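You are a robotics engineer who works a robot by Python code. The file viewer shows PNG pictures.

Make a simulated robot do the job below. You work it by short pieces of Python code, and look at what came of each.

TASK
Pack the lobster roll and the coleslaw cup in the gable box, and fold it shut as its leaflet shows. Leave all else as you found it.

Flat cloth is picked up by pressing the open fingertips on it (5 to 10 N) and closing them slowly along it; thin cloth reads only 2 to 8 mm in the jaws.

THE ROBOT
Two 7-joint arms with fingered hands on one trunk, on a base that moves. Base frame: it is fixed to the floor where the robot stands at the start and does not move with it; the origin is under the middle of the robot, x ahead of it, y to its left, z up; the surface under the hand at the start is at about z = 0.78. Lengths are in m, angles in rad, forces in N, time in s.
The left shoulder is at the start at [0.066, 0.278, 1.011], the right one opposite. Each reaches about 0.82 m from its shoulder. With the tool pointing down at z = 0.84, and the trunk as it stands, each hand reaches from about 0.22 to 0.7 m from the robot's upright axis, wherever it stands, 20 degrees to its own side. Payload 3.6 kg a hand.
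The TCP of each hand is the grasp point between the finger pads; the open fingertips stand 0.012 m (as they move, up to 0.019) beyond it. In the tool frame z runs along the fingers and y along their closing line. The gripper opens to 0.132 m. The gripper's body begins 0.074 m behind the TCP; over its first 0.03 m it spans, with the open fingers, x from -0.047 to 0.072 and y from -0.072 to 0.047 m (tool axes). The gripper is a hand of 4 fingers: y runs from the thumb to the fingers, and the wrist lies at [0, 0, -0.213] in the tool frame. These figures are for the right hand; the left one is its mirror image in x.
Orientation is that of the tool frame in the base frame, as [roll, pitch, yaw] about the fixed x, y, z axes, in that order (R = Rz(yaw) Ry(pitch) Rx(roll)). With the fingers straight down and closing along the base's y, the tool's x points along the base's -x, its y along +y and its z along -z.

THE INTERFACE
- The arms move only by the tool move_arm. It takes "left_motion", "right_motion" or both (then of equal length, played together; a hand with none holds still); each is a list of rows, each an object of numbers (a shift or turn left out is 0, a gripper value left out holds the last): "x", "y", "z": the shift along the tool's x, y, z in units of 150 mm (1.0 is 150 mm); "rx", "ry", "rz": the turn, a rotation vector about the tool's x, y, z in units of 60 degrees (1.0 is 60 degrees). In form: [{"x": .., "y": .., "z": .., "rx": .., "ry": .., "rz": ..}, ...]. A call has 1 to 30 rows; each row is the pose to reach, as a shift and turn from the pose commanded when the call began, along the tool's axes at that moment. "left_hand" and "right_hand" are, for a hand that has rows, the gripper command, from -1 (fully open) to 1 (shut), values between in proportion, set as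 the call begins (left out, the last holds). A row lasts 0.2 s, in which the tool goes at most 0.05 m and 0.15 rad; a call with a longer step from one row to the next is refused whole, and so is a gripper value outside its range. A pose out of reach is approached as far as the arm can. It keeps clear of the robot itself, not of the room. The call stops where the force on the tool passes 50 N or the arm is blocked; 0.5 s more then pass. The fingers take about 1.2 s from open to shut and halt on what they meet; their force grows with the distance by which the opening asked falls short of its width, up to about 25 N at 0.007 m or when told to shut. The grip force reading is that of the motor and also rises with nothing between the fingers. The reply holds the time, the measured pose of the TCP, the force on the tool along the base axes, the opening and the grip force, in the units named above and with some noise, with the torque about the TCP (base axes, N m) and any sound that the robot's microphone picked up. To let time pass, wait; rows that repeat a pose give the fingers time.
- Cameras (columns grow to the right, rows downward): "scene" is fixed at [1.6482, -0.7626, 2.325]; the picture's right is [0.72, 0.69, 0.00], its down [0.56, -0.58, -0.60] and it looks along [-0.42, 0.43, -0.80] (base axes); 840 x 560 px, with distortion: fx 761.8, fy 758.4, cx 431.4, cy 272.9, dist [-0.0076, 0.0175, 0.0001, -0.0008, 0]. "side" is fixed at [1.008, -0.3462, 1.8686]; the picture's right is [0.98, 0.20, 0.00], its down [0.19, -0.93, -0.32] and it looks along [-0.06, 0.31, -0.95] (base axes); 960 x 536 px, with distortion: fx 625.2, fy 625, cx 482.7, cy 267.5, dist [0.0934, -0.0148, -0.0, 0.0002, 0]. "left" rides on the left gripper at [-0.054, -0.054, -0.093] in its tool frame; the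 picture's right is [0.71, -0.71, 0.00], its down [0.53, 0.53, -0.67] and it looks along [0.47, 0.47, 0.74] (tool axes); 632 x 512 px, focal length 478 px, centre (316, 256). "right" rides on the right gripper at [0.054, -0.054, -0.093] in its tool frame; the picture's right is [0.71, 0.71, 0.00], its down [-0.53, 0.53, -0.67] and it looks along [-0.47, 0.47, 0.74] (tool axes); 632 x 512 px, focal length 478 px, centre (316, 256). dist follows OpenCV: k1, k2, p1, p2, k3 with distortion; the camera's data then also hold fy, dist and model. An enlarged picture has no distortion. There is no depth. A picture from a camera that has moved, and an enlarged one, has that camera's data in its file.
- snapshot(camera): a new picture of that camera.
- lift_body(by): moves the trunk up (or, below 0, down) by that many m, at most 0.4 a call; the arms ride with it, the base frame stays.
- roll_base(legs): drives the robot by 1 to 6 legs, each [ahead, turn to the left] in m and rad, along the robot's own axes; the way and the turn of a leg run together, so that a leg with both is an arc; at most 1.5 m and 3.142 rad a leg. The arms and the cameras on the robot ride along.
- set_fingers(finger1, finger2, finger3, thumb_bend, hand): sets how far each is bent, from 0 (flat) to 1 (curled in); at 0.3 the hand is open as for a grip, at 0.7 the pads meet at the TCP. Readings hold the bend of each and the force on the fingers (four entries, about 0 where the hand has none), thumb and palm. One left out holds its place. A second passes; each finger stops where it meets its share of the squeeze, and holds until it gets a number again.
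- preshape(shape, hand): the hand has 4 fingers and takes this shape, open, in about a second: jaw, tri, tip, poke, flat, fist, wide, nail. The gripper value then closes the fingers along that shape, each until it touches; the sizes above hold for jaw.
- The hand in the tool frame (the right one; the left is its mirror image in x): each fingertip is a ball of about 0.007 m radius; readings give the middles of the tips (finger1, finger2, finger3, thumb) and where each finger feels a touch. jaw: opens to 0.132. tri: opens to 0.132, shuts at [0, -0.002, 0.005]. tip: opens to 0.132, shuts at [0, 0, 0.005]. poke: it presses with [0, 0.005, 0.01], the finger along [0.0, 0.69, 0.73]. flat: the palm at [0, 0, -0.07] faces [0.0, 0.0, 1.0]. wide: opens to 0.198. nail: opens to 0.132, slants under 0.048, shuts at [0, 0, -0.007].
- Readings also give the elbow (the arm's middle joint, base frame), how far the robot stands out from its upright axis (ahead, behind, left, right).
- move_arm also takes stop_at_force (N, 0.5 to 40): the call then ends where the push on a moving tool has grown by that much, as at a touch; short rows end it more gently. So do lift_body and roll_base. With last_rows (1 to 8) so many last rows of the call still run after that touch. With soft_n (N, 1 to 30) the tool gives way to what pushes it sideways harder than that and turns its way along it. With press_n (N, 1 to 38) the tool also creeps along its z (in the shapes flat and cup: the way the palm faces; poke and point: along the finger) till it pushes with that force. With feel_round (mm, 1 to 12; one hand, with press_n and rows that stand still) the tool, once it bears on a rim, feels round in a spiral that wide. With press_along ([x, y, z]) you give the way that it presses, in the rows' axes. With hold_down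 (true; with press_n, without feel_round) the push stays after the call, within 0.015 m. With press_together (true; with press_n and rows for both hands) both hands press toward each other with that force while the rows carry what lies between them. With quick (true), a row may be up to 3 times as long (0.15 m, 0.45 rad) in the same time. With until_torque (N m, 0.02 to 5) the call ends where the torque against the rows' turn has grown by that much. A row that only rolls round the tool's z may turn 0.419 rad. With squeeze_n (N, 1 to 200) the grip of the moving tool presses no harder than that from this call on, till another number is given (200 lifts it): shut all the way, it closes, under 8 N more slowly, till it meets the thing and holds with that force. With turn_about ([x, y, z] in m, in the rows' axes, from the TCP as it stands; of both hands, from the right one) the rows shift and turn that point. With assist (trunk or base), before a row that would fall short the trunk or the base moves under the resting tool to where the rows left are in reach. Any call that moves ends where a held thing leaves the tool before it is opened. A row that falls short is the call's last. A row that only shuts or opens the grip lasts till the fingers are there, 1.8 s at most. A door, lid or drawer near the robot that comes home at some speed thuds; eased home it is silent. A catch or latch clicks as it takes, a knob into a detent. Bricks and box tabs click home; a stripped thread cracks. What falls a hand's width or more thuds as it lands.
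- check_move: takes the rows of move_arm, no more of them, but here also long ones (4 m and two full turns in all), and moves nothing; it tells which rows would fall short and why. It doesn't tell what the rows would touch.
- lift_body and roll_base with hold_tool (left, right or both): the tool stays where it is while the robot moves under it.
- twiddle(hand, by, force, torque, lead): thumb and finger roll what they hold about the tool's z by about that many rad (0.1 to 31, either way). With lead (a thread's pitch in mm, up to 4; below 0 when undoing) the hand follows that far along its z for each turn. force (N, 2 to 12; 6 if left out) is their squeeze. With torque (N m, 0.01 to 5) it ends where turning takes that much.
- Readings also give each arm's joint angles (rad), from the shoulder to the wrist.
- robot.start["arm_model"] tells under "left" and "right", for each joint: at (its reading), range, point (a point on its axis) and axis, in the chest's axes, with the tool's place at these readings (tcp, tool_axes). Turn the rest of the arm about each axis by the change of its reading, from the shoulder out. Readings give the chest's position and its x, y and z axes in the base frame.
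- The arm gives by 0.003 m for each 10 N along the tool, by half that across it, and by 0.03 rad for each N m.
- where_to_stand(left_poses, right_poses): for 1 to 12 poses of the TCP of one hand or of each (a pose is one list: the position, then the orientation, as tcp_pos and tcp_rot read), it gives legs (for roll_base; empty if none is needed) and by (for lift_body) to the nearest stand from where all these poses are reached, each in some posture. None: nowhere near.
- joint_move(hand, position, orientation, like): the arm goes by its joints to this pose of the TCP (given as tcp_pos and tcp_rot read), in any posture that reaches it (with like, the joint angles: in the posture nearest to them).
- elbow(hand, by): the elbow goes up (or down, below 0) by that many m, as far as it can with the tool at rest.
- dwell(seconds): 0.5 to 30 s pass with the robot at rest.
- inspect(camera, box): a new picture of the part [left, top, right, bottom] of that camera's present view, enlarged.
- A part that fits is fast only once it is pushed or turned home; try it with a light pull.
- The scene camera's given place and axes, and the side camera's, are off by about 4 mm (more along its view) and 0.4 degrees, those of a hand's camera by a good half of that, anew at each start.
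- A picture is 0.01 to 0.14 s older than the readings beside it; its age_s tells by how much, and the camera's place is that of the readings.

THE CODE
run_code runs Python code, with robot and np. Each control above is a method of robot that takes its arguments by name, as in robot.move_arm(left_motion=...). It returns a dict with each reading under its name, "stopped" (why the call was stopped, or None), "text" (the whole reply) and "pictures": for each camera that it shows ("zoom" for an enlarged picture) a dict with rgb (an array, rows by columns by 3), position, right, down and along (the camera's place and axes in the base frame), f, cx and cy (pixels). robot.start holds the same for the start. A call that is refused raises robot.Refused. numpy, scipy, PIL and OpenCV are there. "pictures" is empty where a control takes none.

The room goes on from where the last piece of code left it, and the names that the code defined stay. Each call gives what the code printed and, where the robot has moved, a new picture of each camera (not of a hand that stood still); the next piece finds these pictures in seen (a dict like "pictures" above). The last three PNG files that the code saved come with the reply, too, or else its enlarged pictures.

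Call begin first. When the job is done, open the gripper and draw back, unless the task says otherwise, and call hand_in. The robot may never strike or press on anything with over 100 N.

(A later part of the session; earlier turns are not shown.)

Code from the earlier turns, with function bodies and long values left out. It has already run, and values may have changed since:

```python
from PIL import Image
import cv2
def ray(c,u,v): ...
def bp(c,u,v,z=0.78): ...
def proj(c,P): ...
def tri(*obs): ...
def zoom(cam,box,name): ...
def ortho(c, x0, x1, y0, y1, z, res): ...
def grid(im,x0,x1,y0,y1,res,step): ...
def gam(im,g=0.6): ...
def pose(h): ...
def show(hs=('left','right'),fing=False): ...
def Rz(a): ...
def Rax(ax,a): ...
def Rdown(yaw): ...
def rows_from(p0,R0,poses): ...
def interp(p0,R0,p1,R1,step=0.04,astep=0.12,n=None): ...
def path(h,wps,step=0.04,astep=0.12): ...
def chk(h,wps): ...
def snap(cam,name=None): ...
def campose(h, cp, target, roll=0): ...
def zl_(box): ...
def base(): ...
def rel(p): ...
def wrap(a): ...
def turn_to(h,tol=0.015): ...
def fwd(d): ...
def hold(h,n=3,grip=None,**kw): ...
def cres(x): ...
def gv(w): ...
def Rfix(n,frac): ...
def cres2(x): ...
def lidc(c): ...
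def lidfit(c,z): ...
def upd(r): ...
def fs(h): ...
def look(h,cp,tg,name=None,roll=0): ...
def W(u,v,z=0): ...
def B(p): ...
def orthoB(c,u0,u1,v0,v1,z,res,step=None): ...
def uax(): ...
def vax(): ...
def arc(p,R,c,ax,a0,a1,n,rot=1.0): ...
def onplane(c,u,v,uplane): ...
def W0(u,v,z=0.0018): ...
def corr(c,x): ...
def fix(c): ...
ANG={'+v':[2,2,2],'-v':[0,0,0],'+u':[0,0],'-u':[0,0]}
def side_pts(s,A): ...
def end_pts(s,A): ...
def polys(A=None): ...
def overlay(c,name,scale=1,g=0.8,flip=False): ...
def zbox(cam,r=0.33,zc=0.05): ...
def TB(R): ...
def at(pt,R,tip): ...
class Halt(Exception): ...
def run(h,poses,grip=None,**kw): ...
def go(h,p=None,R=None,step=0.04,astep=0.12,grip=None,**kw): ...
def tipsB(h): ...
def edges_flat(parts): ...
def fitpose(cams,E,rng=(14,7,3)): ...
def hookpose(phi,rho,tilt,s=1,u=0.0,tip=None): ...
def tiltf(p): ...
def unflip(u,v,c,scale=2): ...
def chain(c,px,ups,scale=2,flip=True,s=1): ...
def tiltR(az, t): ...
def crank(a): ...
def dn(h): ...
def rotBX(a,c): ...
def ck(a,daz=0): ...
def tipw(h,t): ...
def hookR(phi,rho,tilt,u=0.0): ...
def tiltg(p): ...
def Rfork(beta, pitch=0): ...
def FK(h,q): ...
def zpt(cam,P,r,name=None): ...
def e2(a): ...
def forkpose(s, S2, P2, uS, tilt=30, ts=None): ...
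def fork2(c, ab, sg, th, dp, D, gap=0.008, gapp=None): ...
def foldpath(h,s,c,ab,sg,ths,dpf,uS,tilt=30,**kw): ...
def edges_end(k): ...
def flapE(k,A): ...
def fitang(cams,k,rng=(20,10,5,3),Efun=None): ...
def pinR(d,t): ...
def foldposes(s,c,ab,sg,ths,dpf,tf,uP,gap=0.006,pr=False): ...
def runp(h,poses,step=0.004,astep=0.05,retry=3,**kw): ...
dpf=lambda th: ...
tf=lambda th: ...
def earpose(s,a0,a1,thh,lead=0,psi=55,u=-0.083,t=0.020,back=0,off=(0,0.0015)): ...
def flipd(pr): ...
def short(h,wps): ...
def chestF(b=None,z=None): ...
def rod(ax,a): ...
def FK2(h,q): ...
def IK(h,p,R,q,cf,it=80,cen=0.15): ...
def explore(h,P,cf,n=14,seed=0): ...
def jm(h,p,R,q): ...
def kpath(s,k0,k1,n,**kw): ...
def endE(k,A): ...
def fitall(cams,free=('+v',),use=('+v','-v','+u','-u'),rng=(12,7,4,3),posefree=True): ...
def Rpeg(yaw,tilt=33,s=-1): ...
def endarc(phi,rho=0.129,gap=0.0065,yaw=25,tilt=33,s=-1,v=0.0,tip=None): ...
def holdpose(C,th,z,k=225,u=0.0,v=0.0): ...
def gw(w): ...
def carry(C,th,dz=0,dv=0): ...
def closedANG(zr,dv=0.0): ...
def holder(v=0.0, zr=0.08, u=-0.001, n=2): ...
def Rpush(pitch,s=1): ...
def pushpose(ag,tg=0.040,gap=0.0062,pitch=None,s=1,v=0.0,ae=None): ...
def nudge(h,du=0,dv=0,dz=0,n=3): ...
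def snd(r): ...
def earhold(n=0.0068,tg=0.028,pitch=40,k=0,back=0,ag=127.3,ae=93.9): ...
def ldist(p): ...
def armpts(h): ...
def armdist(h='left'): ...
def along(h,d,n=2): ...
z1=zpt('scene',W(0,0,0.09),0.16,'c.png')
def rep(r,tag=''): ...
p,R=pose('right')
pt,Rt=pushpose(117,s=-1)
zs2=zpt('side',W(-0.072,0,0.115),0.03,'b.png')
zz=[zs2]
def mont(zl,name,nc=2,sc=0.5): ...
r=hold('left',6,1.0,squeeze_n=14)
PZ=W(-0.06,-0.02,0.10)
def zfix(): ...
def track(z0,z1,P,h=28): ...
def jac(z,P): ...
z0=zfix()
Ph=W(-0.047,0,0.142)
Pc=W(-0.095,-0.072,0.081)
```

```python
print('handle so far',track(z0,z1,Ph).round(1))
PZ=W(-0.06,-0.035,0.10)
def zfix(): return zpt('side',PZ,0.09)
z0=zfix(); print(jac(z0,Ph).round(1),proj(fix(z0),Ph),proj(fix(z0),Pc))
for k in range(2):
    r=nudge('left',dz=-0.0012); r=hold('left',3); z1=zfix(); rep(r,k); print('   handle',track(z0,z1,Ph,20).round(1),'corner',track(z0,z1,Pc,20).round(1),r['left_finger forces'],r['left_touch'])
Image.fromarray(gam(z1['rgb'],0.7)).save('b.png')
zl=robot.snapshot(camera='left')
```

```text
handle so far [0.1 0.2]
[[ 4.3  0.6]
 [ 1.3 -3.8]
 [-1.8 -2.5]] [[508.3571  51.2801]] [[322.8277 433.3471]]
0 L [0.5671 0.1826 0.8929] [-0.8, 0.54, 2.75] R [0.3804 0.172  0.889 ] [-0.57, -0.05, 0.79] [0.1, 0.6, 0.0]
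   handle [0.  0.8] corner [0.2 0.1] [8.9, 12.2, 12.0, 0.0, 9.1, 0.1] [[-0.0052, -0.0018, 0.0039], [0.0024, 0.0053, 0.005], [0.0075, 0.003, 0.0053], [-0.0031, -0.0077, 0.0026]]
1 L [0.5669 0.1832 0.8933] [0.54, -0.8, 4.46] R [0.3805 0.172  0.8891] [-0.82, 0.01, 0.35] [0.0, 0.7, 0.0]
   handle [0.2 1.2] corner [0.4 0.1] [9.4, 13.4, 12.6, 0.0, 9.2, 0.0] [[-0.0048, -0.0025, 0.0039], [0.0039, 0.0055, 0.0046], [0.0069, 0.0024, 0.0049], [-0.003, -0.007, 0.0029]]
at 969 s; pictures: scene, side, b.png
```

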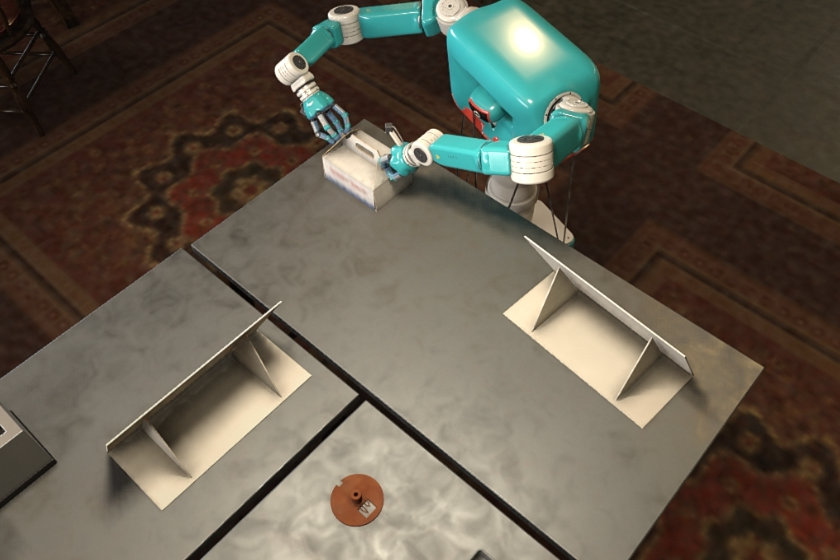

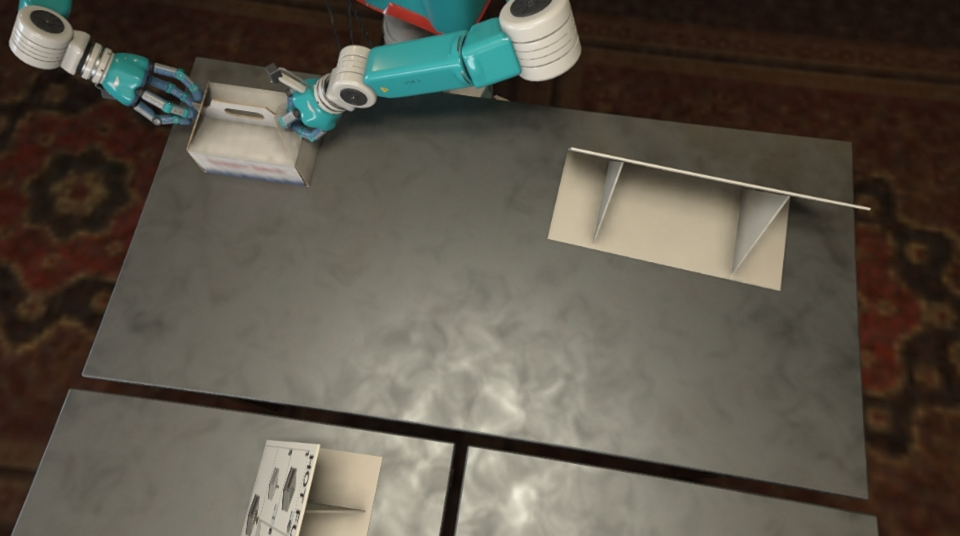

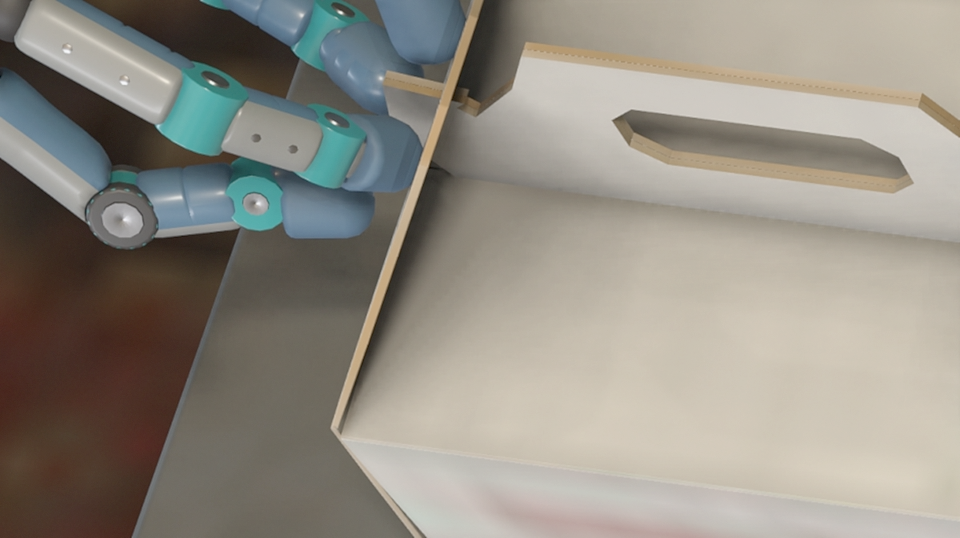

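```python
import os,glob
print(os.getcwd()); fl=sorted(glob.glob('*.png'),key=os.path.getmtime); print(len(fl),fl[-15:])
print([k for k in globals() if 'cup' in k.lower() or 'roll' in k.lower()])
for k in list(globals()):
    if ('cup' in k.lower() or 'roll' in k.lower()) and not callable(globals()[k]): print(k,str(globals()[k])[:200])
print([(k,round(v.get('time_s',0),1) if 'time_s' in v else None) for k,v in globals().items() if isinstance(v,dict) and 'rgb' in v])
za=zpt('side',W(0,0,0.08),0.15); zb=zpt('scene',W(0,0,0.08),0.15)
ANG['-u']=[94,118]; A0=dict(ANG)
fitall([za,zb],free=('-u','+u'),rng=(7,4,3))
fitall([za,zb],free=('-u','+u','+v','-v'),rng=(4,3,2))
print(side_pts(1,ANG['+v']),side_pts(-1,ANG['-v']))
overlay(za,'a.png',1.5); overlay(zb,'b.png',1.5)
```

```text
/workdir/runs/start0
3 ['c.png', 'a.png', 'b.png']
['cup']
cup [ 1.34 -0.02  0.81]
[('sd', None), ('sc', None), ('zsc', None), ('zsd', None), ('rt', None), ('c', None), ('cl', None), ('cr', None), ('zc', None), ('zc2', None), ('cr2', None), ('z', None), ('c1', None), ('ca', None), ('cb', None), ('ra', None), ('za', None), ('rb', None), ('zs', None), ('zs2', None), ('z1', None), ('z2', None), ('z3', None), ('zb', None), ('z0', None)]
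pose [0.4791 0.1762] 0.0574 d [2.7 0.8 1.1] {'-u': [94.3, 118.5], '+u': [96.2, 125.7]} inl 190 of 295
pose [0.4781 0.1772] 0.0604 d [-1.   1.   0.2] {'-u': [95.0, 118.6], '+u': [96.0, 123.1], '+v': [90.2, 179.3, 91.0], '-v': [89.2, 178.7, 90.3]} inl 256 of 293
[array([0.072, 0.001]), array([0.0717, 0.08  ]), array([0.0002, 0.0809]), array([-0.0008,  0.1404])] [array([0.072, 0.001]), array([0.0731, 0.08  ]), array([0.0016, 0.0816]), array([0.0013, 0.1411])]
at 969 s; pictures: a.png, b.png
```

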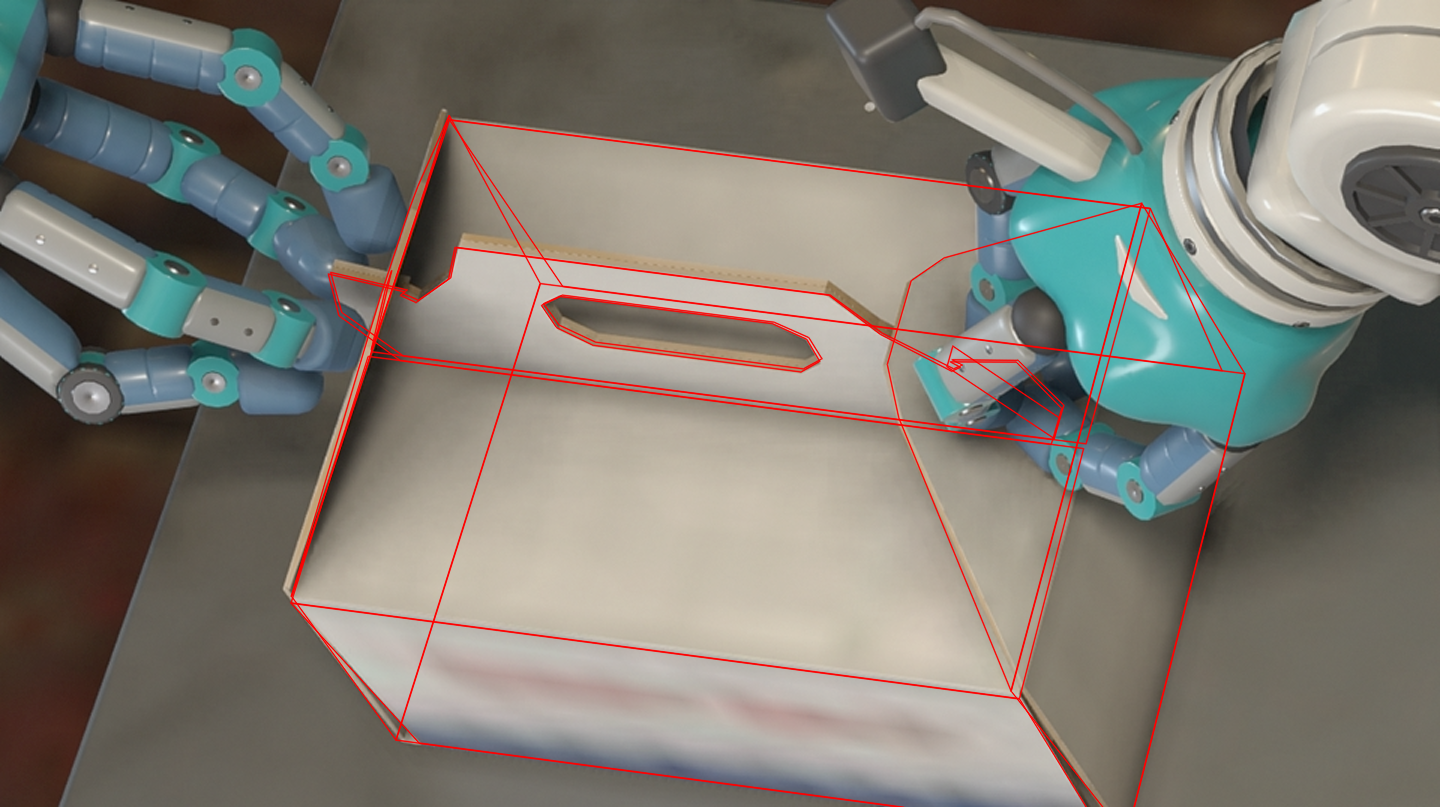

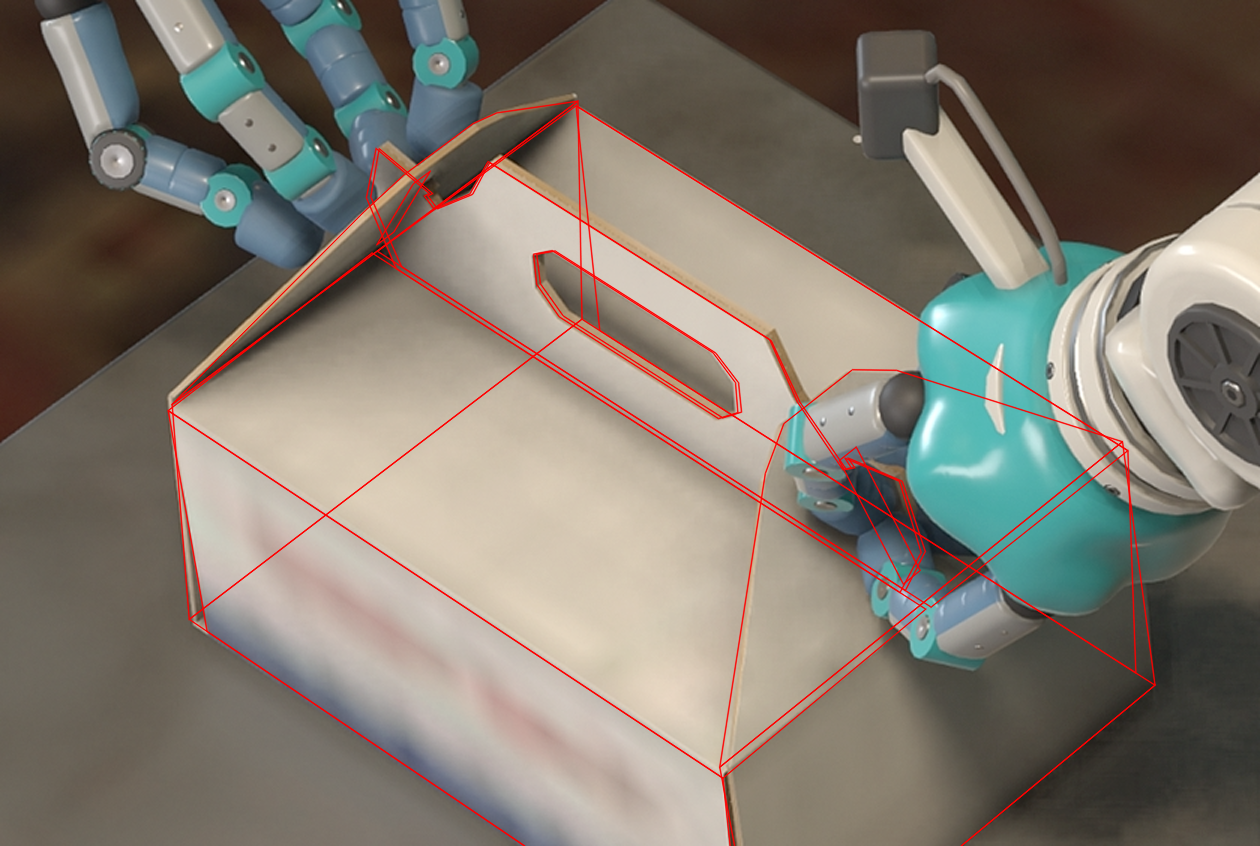

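```python
ANG.update(A0); ANG['-u']=[94.2,118.5]; ANG['+u']=[94,127]
fitall([za,zb],free=('-u',),rng=(5,3,2))
print(pose('right')[0],pushpose(118,s=-1)[0])
for ag in (114,108,102,96,90):
    r=runp('right',[pushpose(ag,s=-1)],step=0.003); snd(r); r=hold('right',3); z1=zfix(); rep(r,ag)
    print('   handle',track(z0,z1,Ph,20).round(1),'corner',track(z0,z1,Pc,20).round(1))
Image.fromarray(gam(z1['rgb'],0.7)).save('b.png')
zb=zpt('scene',W(-0.07,0,0.09),0.09,'c.png')
```

```text
pose [0.4791 0.1762] 0.0565 d [ 1.  -1.  -0.2] {'-u': [94.7, 118.3]} inl 235 of 280
[0.3805 0.172  0.8891] [0.3828 0.1707 0.8905]
114 L [0.5669 0.1832 0.8933] [0.61, -0.31, 4.66] R [0.3788 0.1713 0.8914] [-0.08, -0.06, 0.22] [0.0, 0.1, 0.2]
   handle [-0.   1.6] corner [ 0.1 -0.3]
108 L [0.5669 0.1833 0.8932] [0.29, -0.62, 4.28] R [0.3789 0.1698 0.8888] [-0.38, 0.15, -0.03] [0.0, 0.1, 0.2]
   handle [0.1 1.8] corner [-1.5 -0.8]
102 L [0.5669 0.1833 0.8932] [0.54, -0.47, 4.45] R [0.376  0.1691 0.8896] [-0.18, -0.16, -0.06] [0.0, 0.0, 0.1]
   handle [0.2 2.4] corner [-17.   -4.4]
96 L [0.5669 0.1833 0.8932] [0.36, -0.66, 4.54] R [0.3705 0.1713 0.8884] [-0.05, 0.12, 0.04] [0.1, 0.2, 0.1]
   handle [-0.9  5.9] corner [-29.3  -6.8]
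90 L [0.5669 0.1833 0.8932] [0.48, -0.47, 4.61] R [0.3611 0.1697 0.8876] [-0.15, -0.07, 0.13] [0.0, 0.2, 0.0]
   handle [-1.1  6.6] corner [11.1  8.7]
at 980 s; pictures: scene, right, side, b.png, c.png
```

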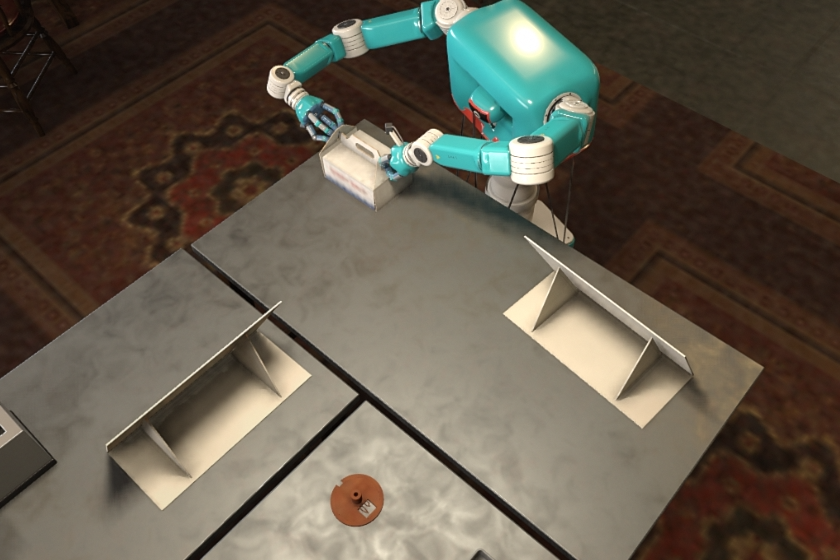

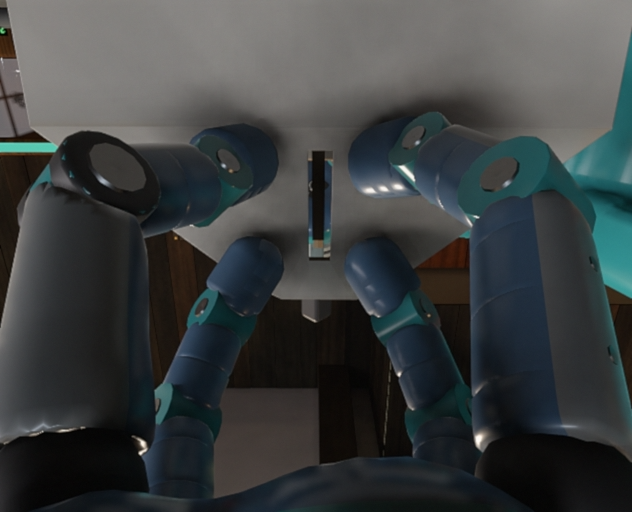

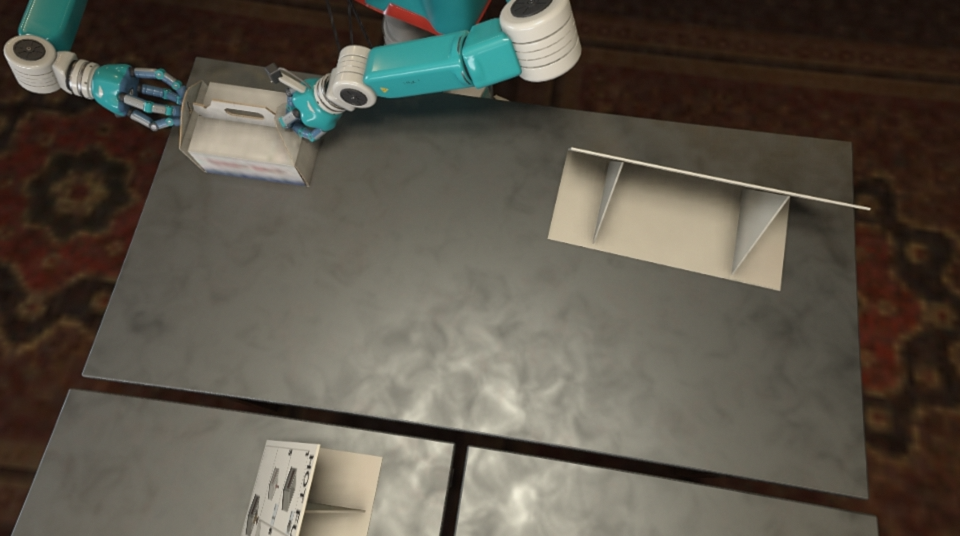

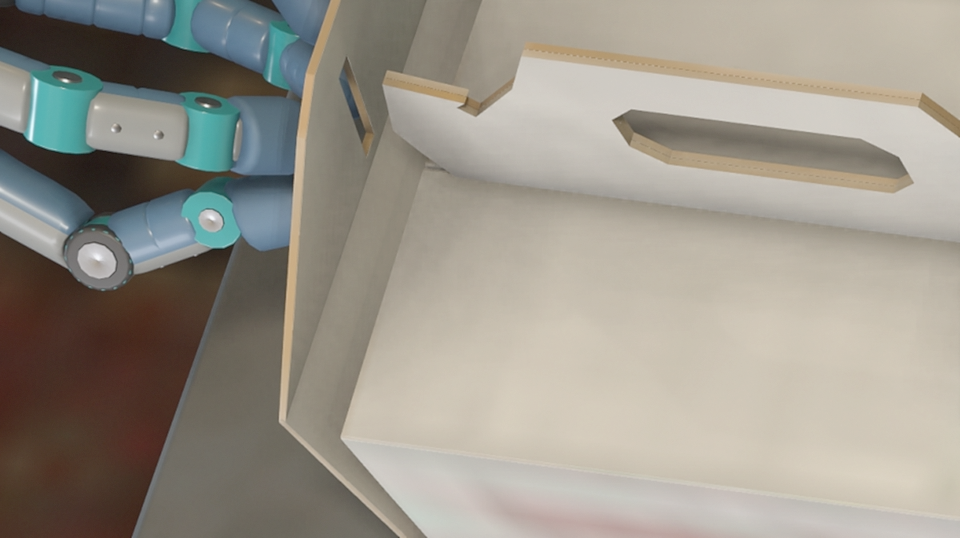

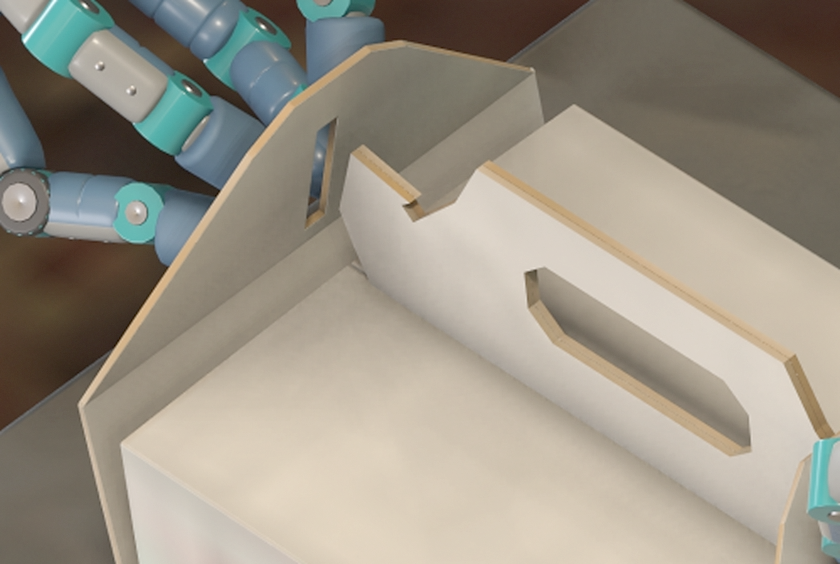

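```python
r=hold('left',3)
p,R=pose('left'); T=np.array([B(p+R@np.array(t)) for t in r['left_fingertips']]); print(T.round(4))
h=np.array([0.101,0.001])+0.081*e2(94); 
for t in T: d=t[[0,2]]-h; print('t',round(d@e2(127),4),'n',round(d@e2(37),4))
print(r['left_touch'],r['left_finger forces'])
zpt('side',W(0.085,0,0.105),0.04,'a.png'); zpt('scene',W(0.085,0,0.105),0.04,'b.png')
z=robot.inspect(camera='left',box=[220,70,420,290])['pictures']['zoom']; Image.fromarray(gam(z['rgb'],0.6)).save('c.png')
```

```text
[[ 0.083  -0.0043  0.1164]
 [ 0.0911 -0.0033  0.1087]
 [ 0.0924  0.0087  0.1076]
 [ 0.0813  0.0086  0.1175]]
t 0.0351 n 0.011
t 0.024 n 0.0128
t 0.0224 n 0.0132
t 0.037 n 0.0103
[[-0.0051, -0.003, 0.0034], [0.0026, 0.005, 0.0048], [0.0065, 0.0026, 0.0044], [-0.0029, -0.0074, 0.0027]] [10.0, 12.8, 14.1, 0.0, 8.0, 0.1]
at 981 s; pictures: scene, side, a.png, b.png, c.png
```

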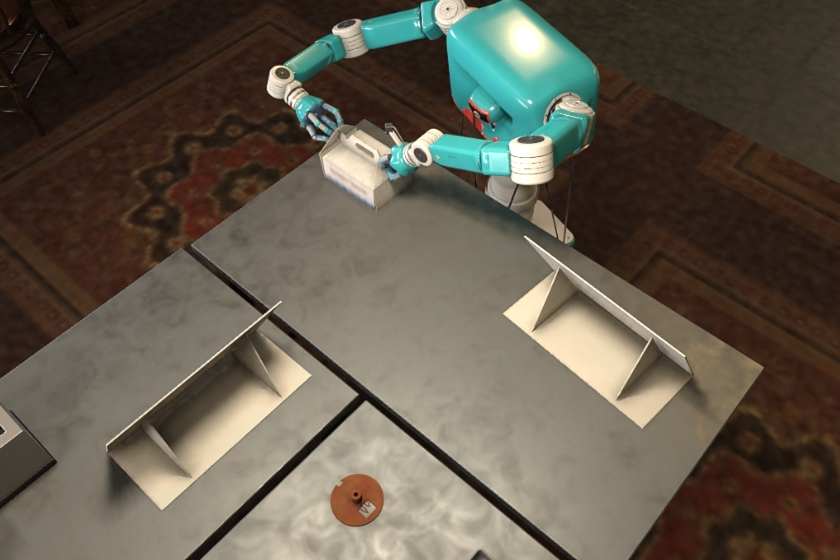

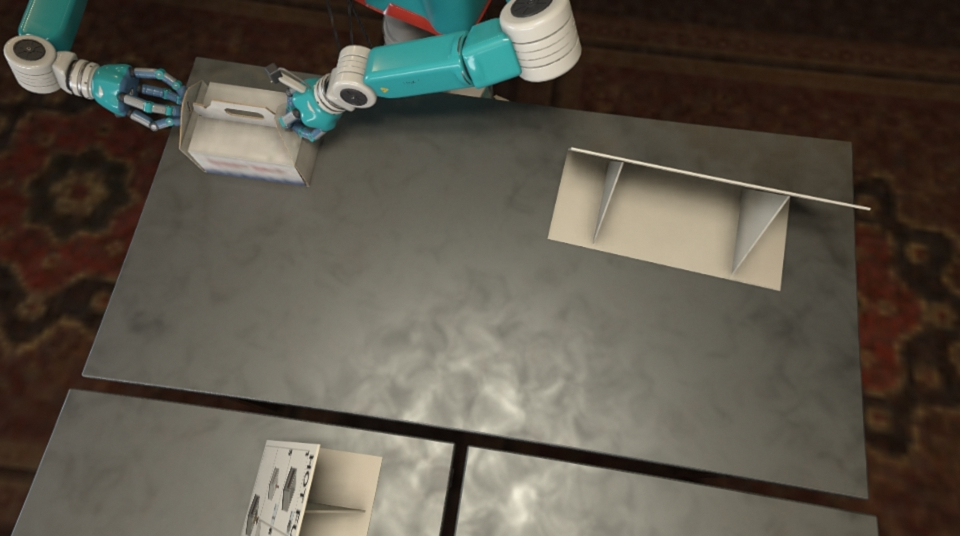

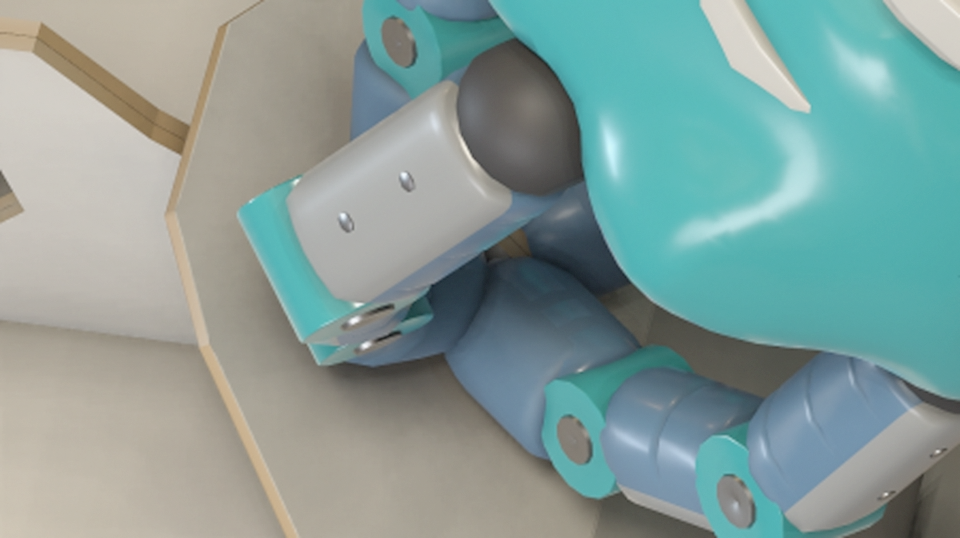

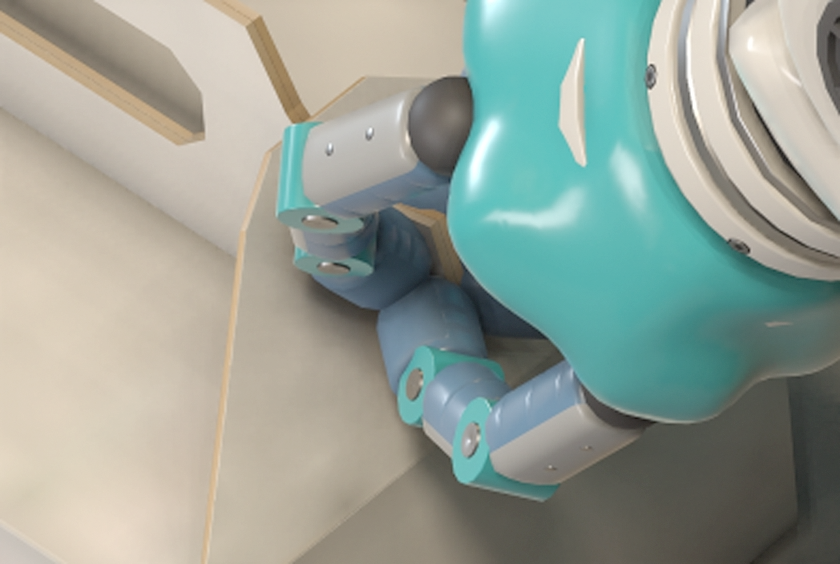

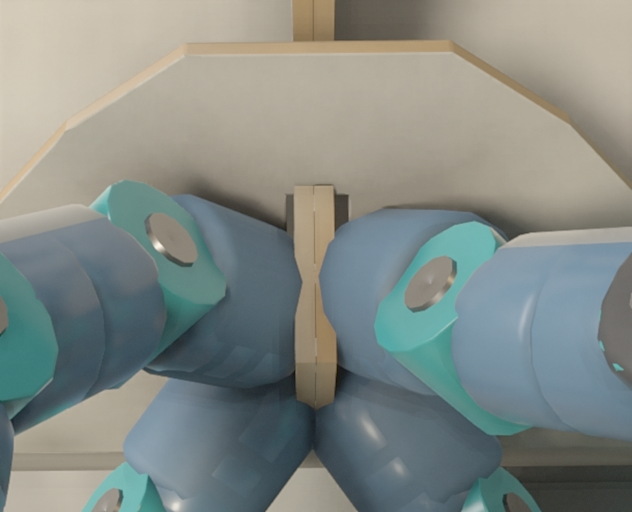

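```python
z0=zfix(); Pk=W(-0.030,0,0.082+0.042)
print(proj(fix(z0),Pk),proj(fix(z0),Pc))
def trk(z0,z1,xy,h=22):
    x,y=xy; g0=cv2.cvtColor(z0['rgb'],cv2.COLOR_RGB2GRAY); g1=cv2.cvtColor(z1['rgb'],cv2.COLOR_RGB2GRAY)
    T=g0[y-h:y+h,x-h:x+h]; S=20; y0=max(0,y-h-S); x0=max(0,x-h-S); M=cv2.matchTemplate(g1[y0:y+h+S,x0:x+h+S],T,cv2.TM_CCOEFF_NORMED); j,i=np.unravel_index(M.argmax(),M.shape)
    j=min(max(j,1),M.shape[0]-2); i=min(max(i,1),M.shape[1]-2)
    def sub(a,b,c): return 0.5*(a-c)/(a-2*b+c+1e-9)
    return np.array([x0+i+sub(*M[j,i-1:i+2])-(x-h),y0+j+sub(*M[j-1:j+2,i])-(y-h)]).round(1)
def lz(): return robot.inspect(camera='left',box=[250,70,390,230])['pictures']['zoom']
LL=[lz()]
for k in range(3):
    r=nudge('left',dz=-0.0012); r=hold('left',3); z1=zfix(); rep(r,k); LL.append(lz())
    print('   hole',trk(z0,z1,(630,128)),'roof corner',trk(z0,z1,(345,437)),r['left_finger forces'])
mont(LL,'a.png',2,1.0)
```

```text
[[623.2464 107.5749]] [[322.8277 433.3471]]
0 L [0.5669 0.1833 0.8931] [0.87, -0.68, 6.71] R [0.3612 0.1698 0.8876] [-0.24, 0.07, -0.11] [0.0, 0.1, 0.1]
   hole [-0. -0.] roof corner [-0.  -0.1] [10.1, 13.1, 14.6, 0.0, 7.8, 0.1]
1 L [0.5667 0.1816 0.8911] [2.61, -0.01, 8.5] R [0.3613 0.1699 0.8873] [0.05, 0.15, -0.08] [0.1, 0.1, 0.1]
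   >> heard: click, click, click
   hole [1.  5.2] roof corner [-0.8  1.6] [11.3, 13.3, 15.5, 0.1, 7.9, 0.1]
2 L [0.5674 0.182  0.8896] [1.42, -0.16, 9.12] R [0.3612 0.17   0.8873] [-0.42, 0.16, 0.38] [0.0, 0.2, 0.0]
   hole [1.6 5.4] roof corner [-0.9  1.6] [9.0, 15.7, 15.4, 0.0, 8.2, 0.1]
at 988 s; pictures: scene, side, a.png
```

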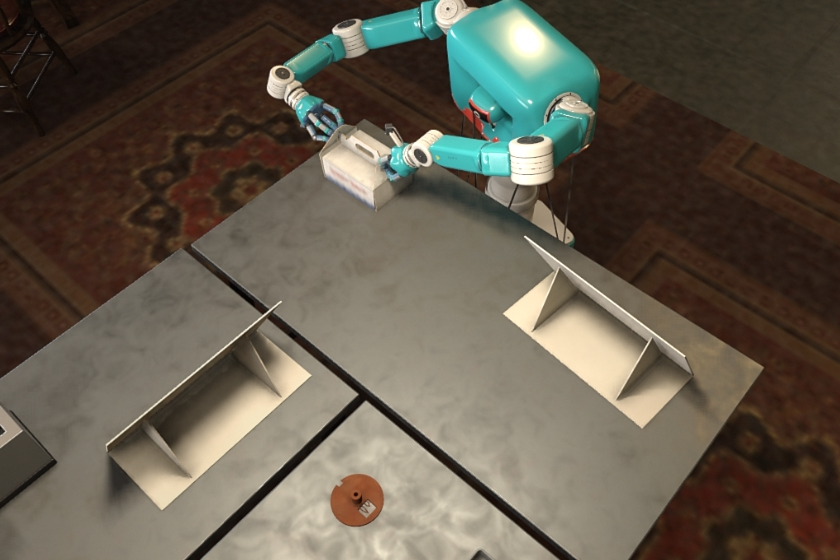

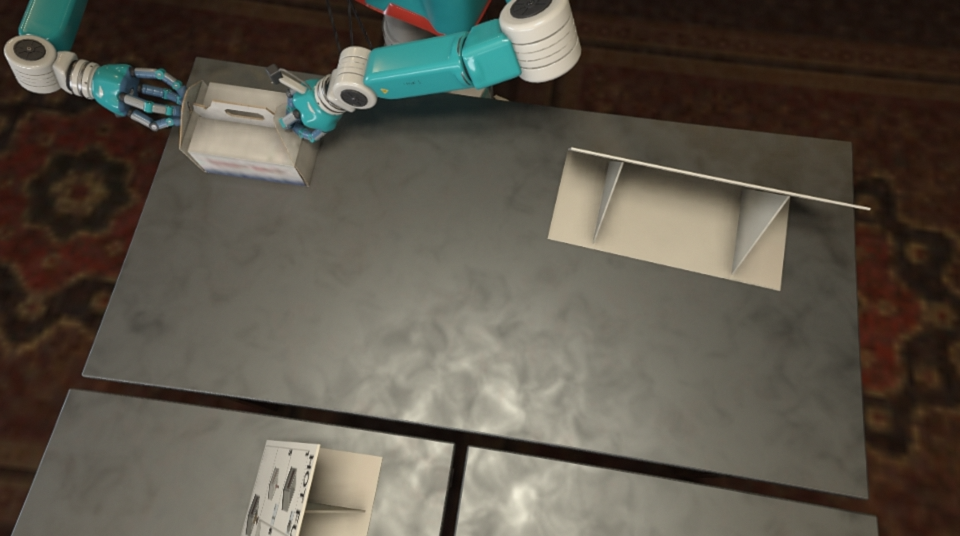

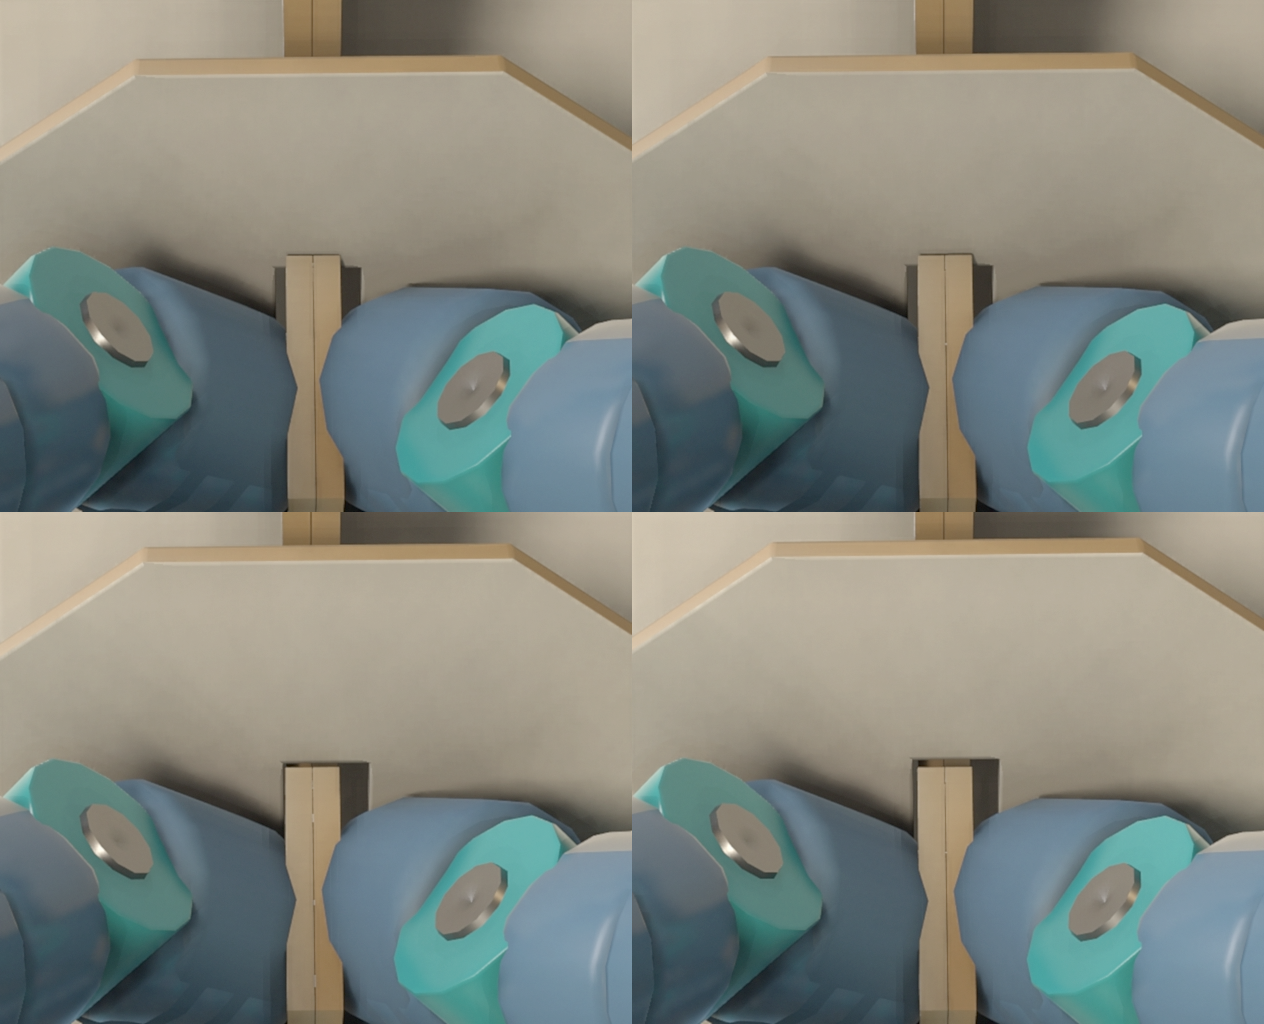

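```python
def rz(): return robot.inspect(camera='right',box=[230,110,410,350])['pictures']['zoom']
RR=[rz()]
for ag in (96,102,108):
    r=runp('right',[pushpose(ag,s=-1)],step=0.003,stop_at_force=3); snd(r); r=hold('right',3); z1=zfix(); rep(r,ag); RR.append(rz())
    print('   hole',trk(z0,z1,(630,128)))
    if np.linalg.norm(r['right_mean force'])>2.5: break
mont(RR,'a.png',2,1.0)
Image.fromarray(gam(z1['rgb'],0.7)).save('b.png')
```

```text
96 L [0.5674 0.182  0.8895] [1.43, -0.23, 8.89] R [0.3711 0.1705 0.8898] [-0.26, -0.03, 0.14] [0.1, 0.0, 0.0]
   hole [1.5 5.4]
102 L [0.5673 0.182  0.8895] [1.09, -0.43, 8.93] R [0.3751 0.1692 0.8877] [0.16, 0.03, 0.09] [0.0, 0.0, 0.3]
   hole [1.5 5.2]
108 L [0.5673 0.182  0.8895] [1.17, -0.22, 9.0] R [0.3765 0.171  0.8919] [-0.4, -0.29, 0.17] [0.0, 0.1, 0.1]
   hole [1.4 5.2]
at 995 s; pictures: scene, right, side, a.png, b.png
```

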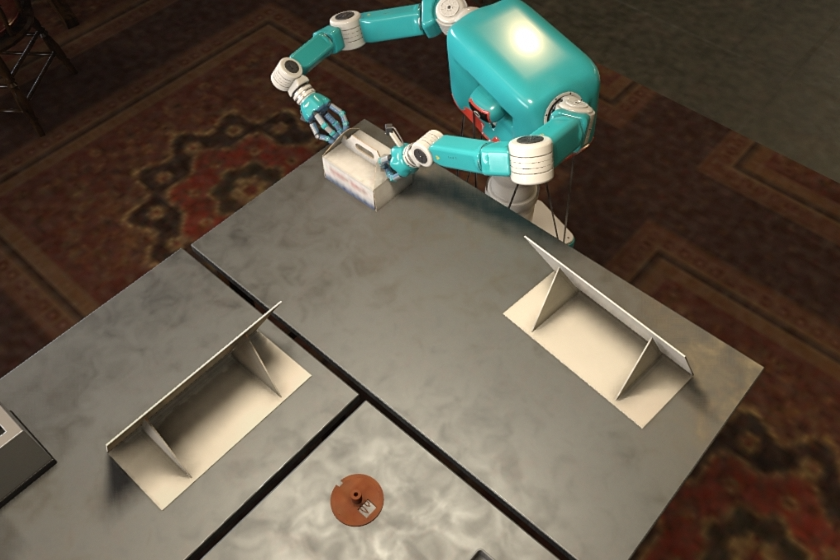

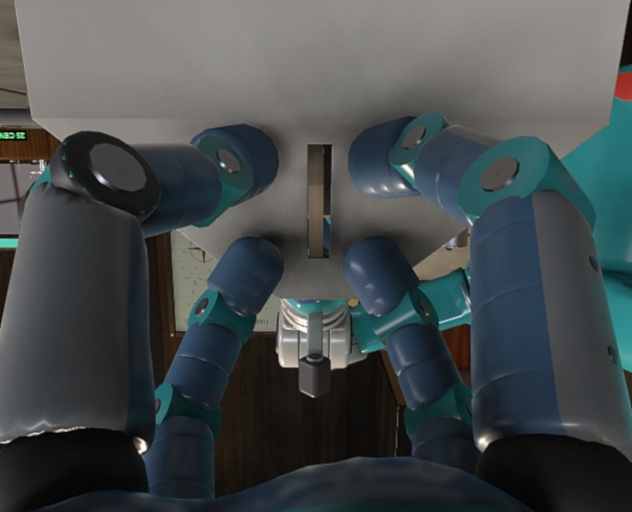

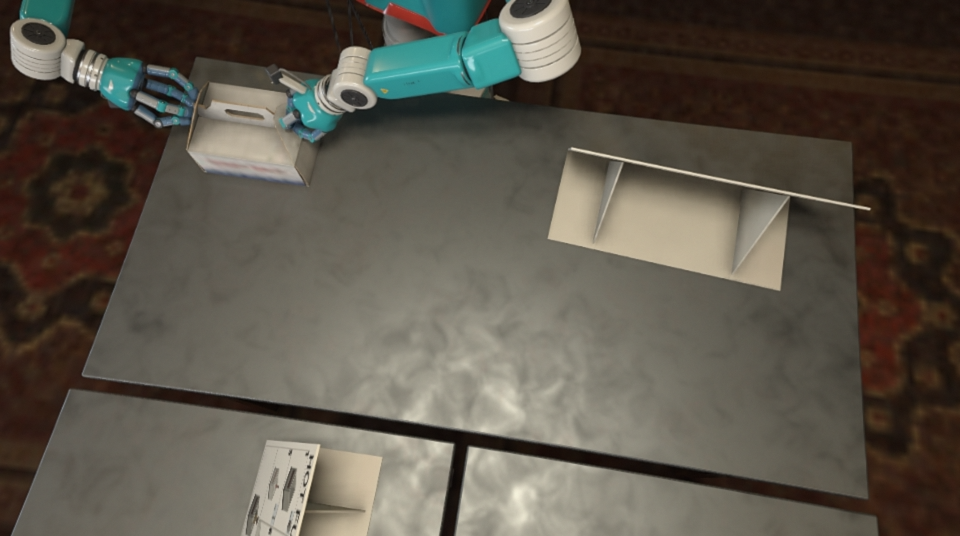

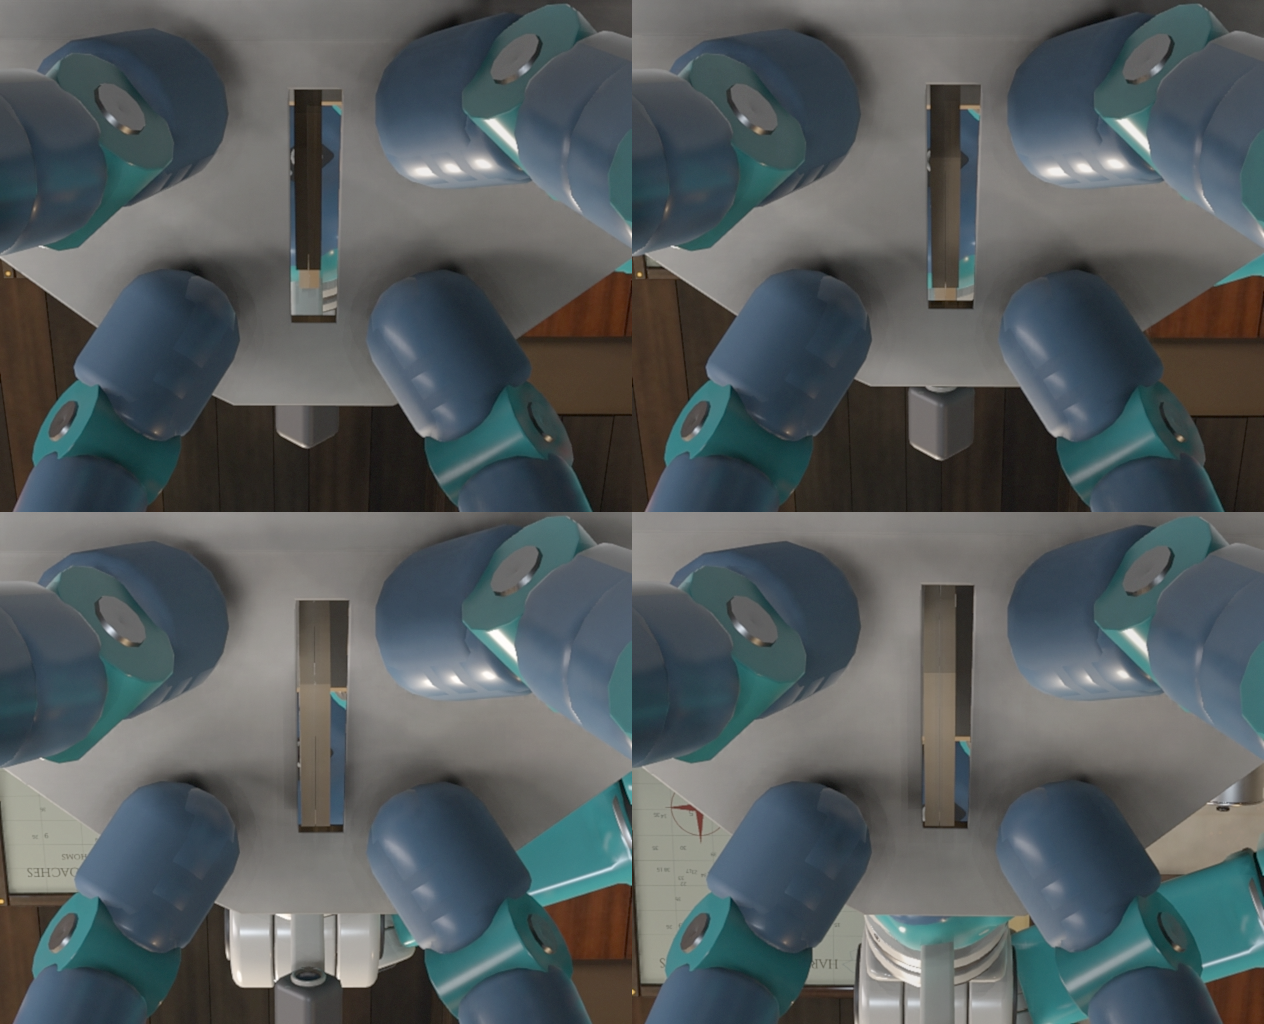

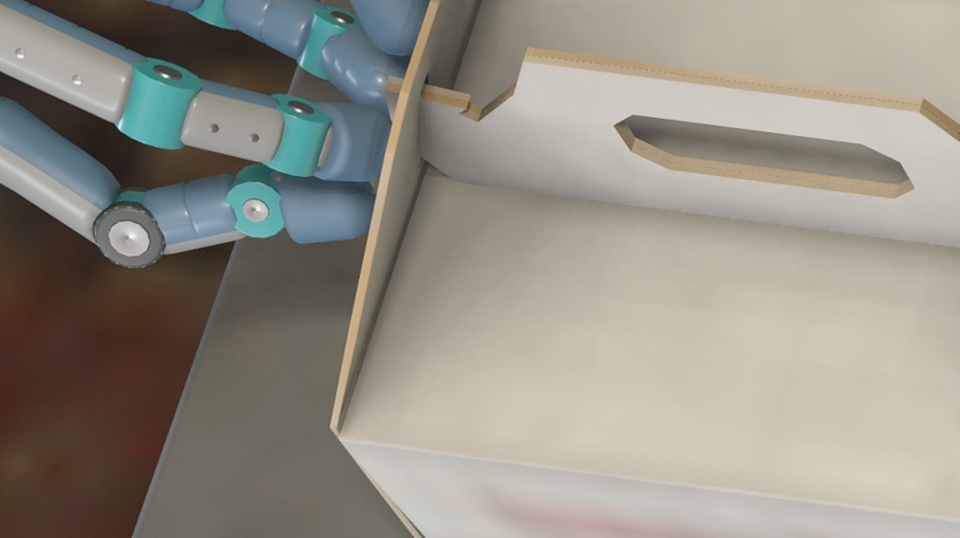

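```python
def ez(): return zpt('side',W(-0.072,0,0.115),0.03)
EE_=[]
for ag in (114,119,122,125,128):
    r=runp('right',[pushpose(ag,s=-1)],step=0.002); snd(r); r=hold('right',3); z1=zfix(); rep(r,ag); EE_.append(ez())
    print('   hole',trk(z0,z1,(630,128)))
    if np.linalg.norm(r['right_mean force'])>5: break
mont(EE_[-4:],'a.png',2,0.7)
Image.fromarray(gam(rz()['rgb'],0.7)).save('b.png'); Image.fromarray(gam(lz()['rgb'],0.7)).save('c.png')
```

```text
>> heard: click, click
114 L [0.5673 0.1821 0.8894] [0.77, -0.42, 8.73] R [0.3824 0.1691 0.8896] [-0.66, 0.22, 0.39] [0.0, 0.5, 0.2]
   hole [1.4 5.3]
   >> heard: click, click
119 L [0.5672 0.1821 0.8893] [0.84, -0.14, 8.35] R [0.3843 0.1723 0.8903] [-0.88, -0.07, 0.47] [0.1, 0.0, 1.3]
   hole [1.5 5.2]
122 L [0.5673 0.1821 0.8893] [1.02, -0.34, 8.67] R [0.3836 0.1704 0.8906] [-0.9, 0.41, 0.46] [0.1, 0.9, 0.0]
   hole [1.5 5.4]
125 L [0.5672 0.1821 0.8892] [0.79, -0.23, 8.65] R [0.3881 0.1714 0.8909] [-1.25, -0.37, 0.7] [0.1, 1.2, 0.0]
   hole [1.6 5.4]
128 L [0.5671 0.1822 0.8898] [0.91, -0.47, 8.22] R [0.3872 0.1701 0.8897] [-1.37, -0.34, 2.43] [0.0, 3.5, 0.0]
   hole [1.8 5.3]
at 1005 s; pictures: scene, right, side, a.png, b.png, c.png
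```

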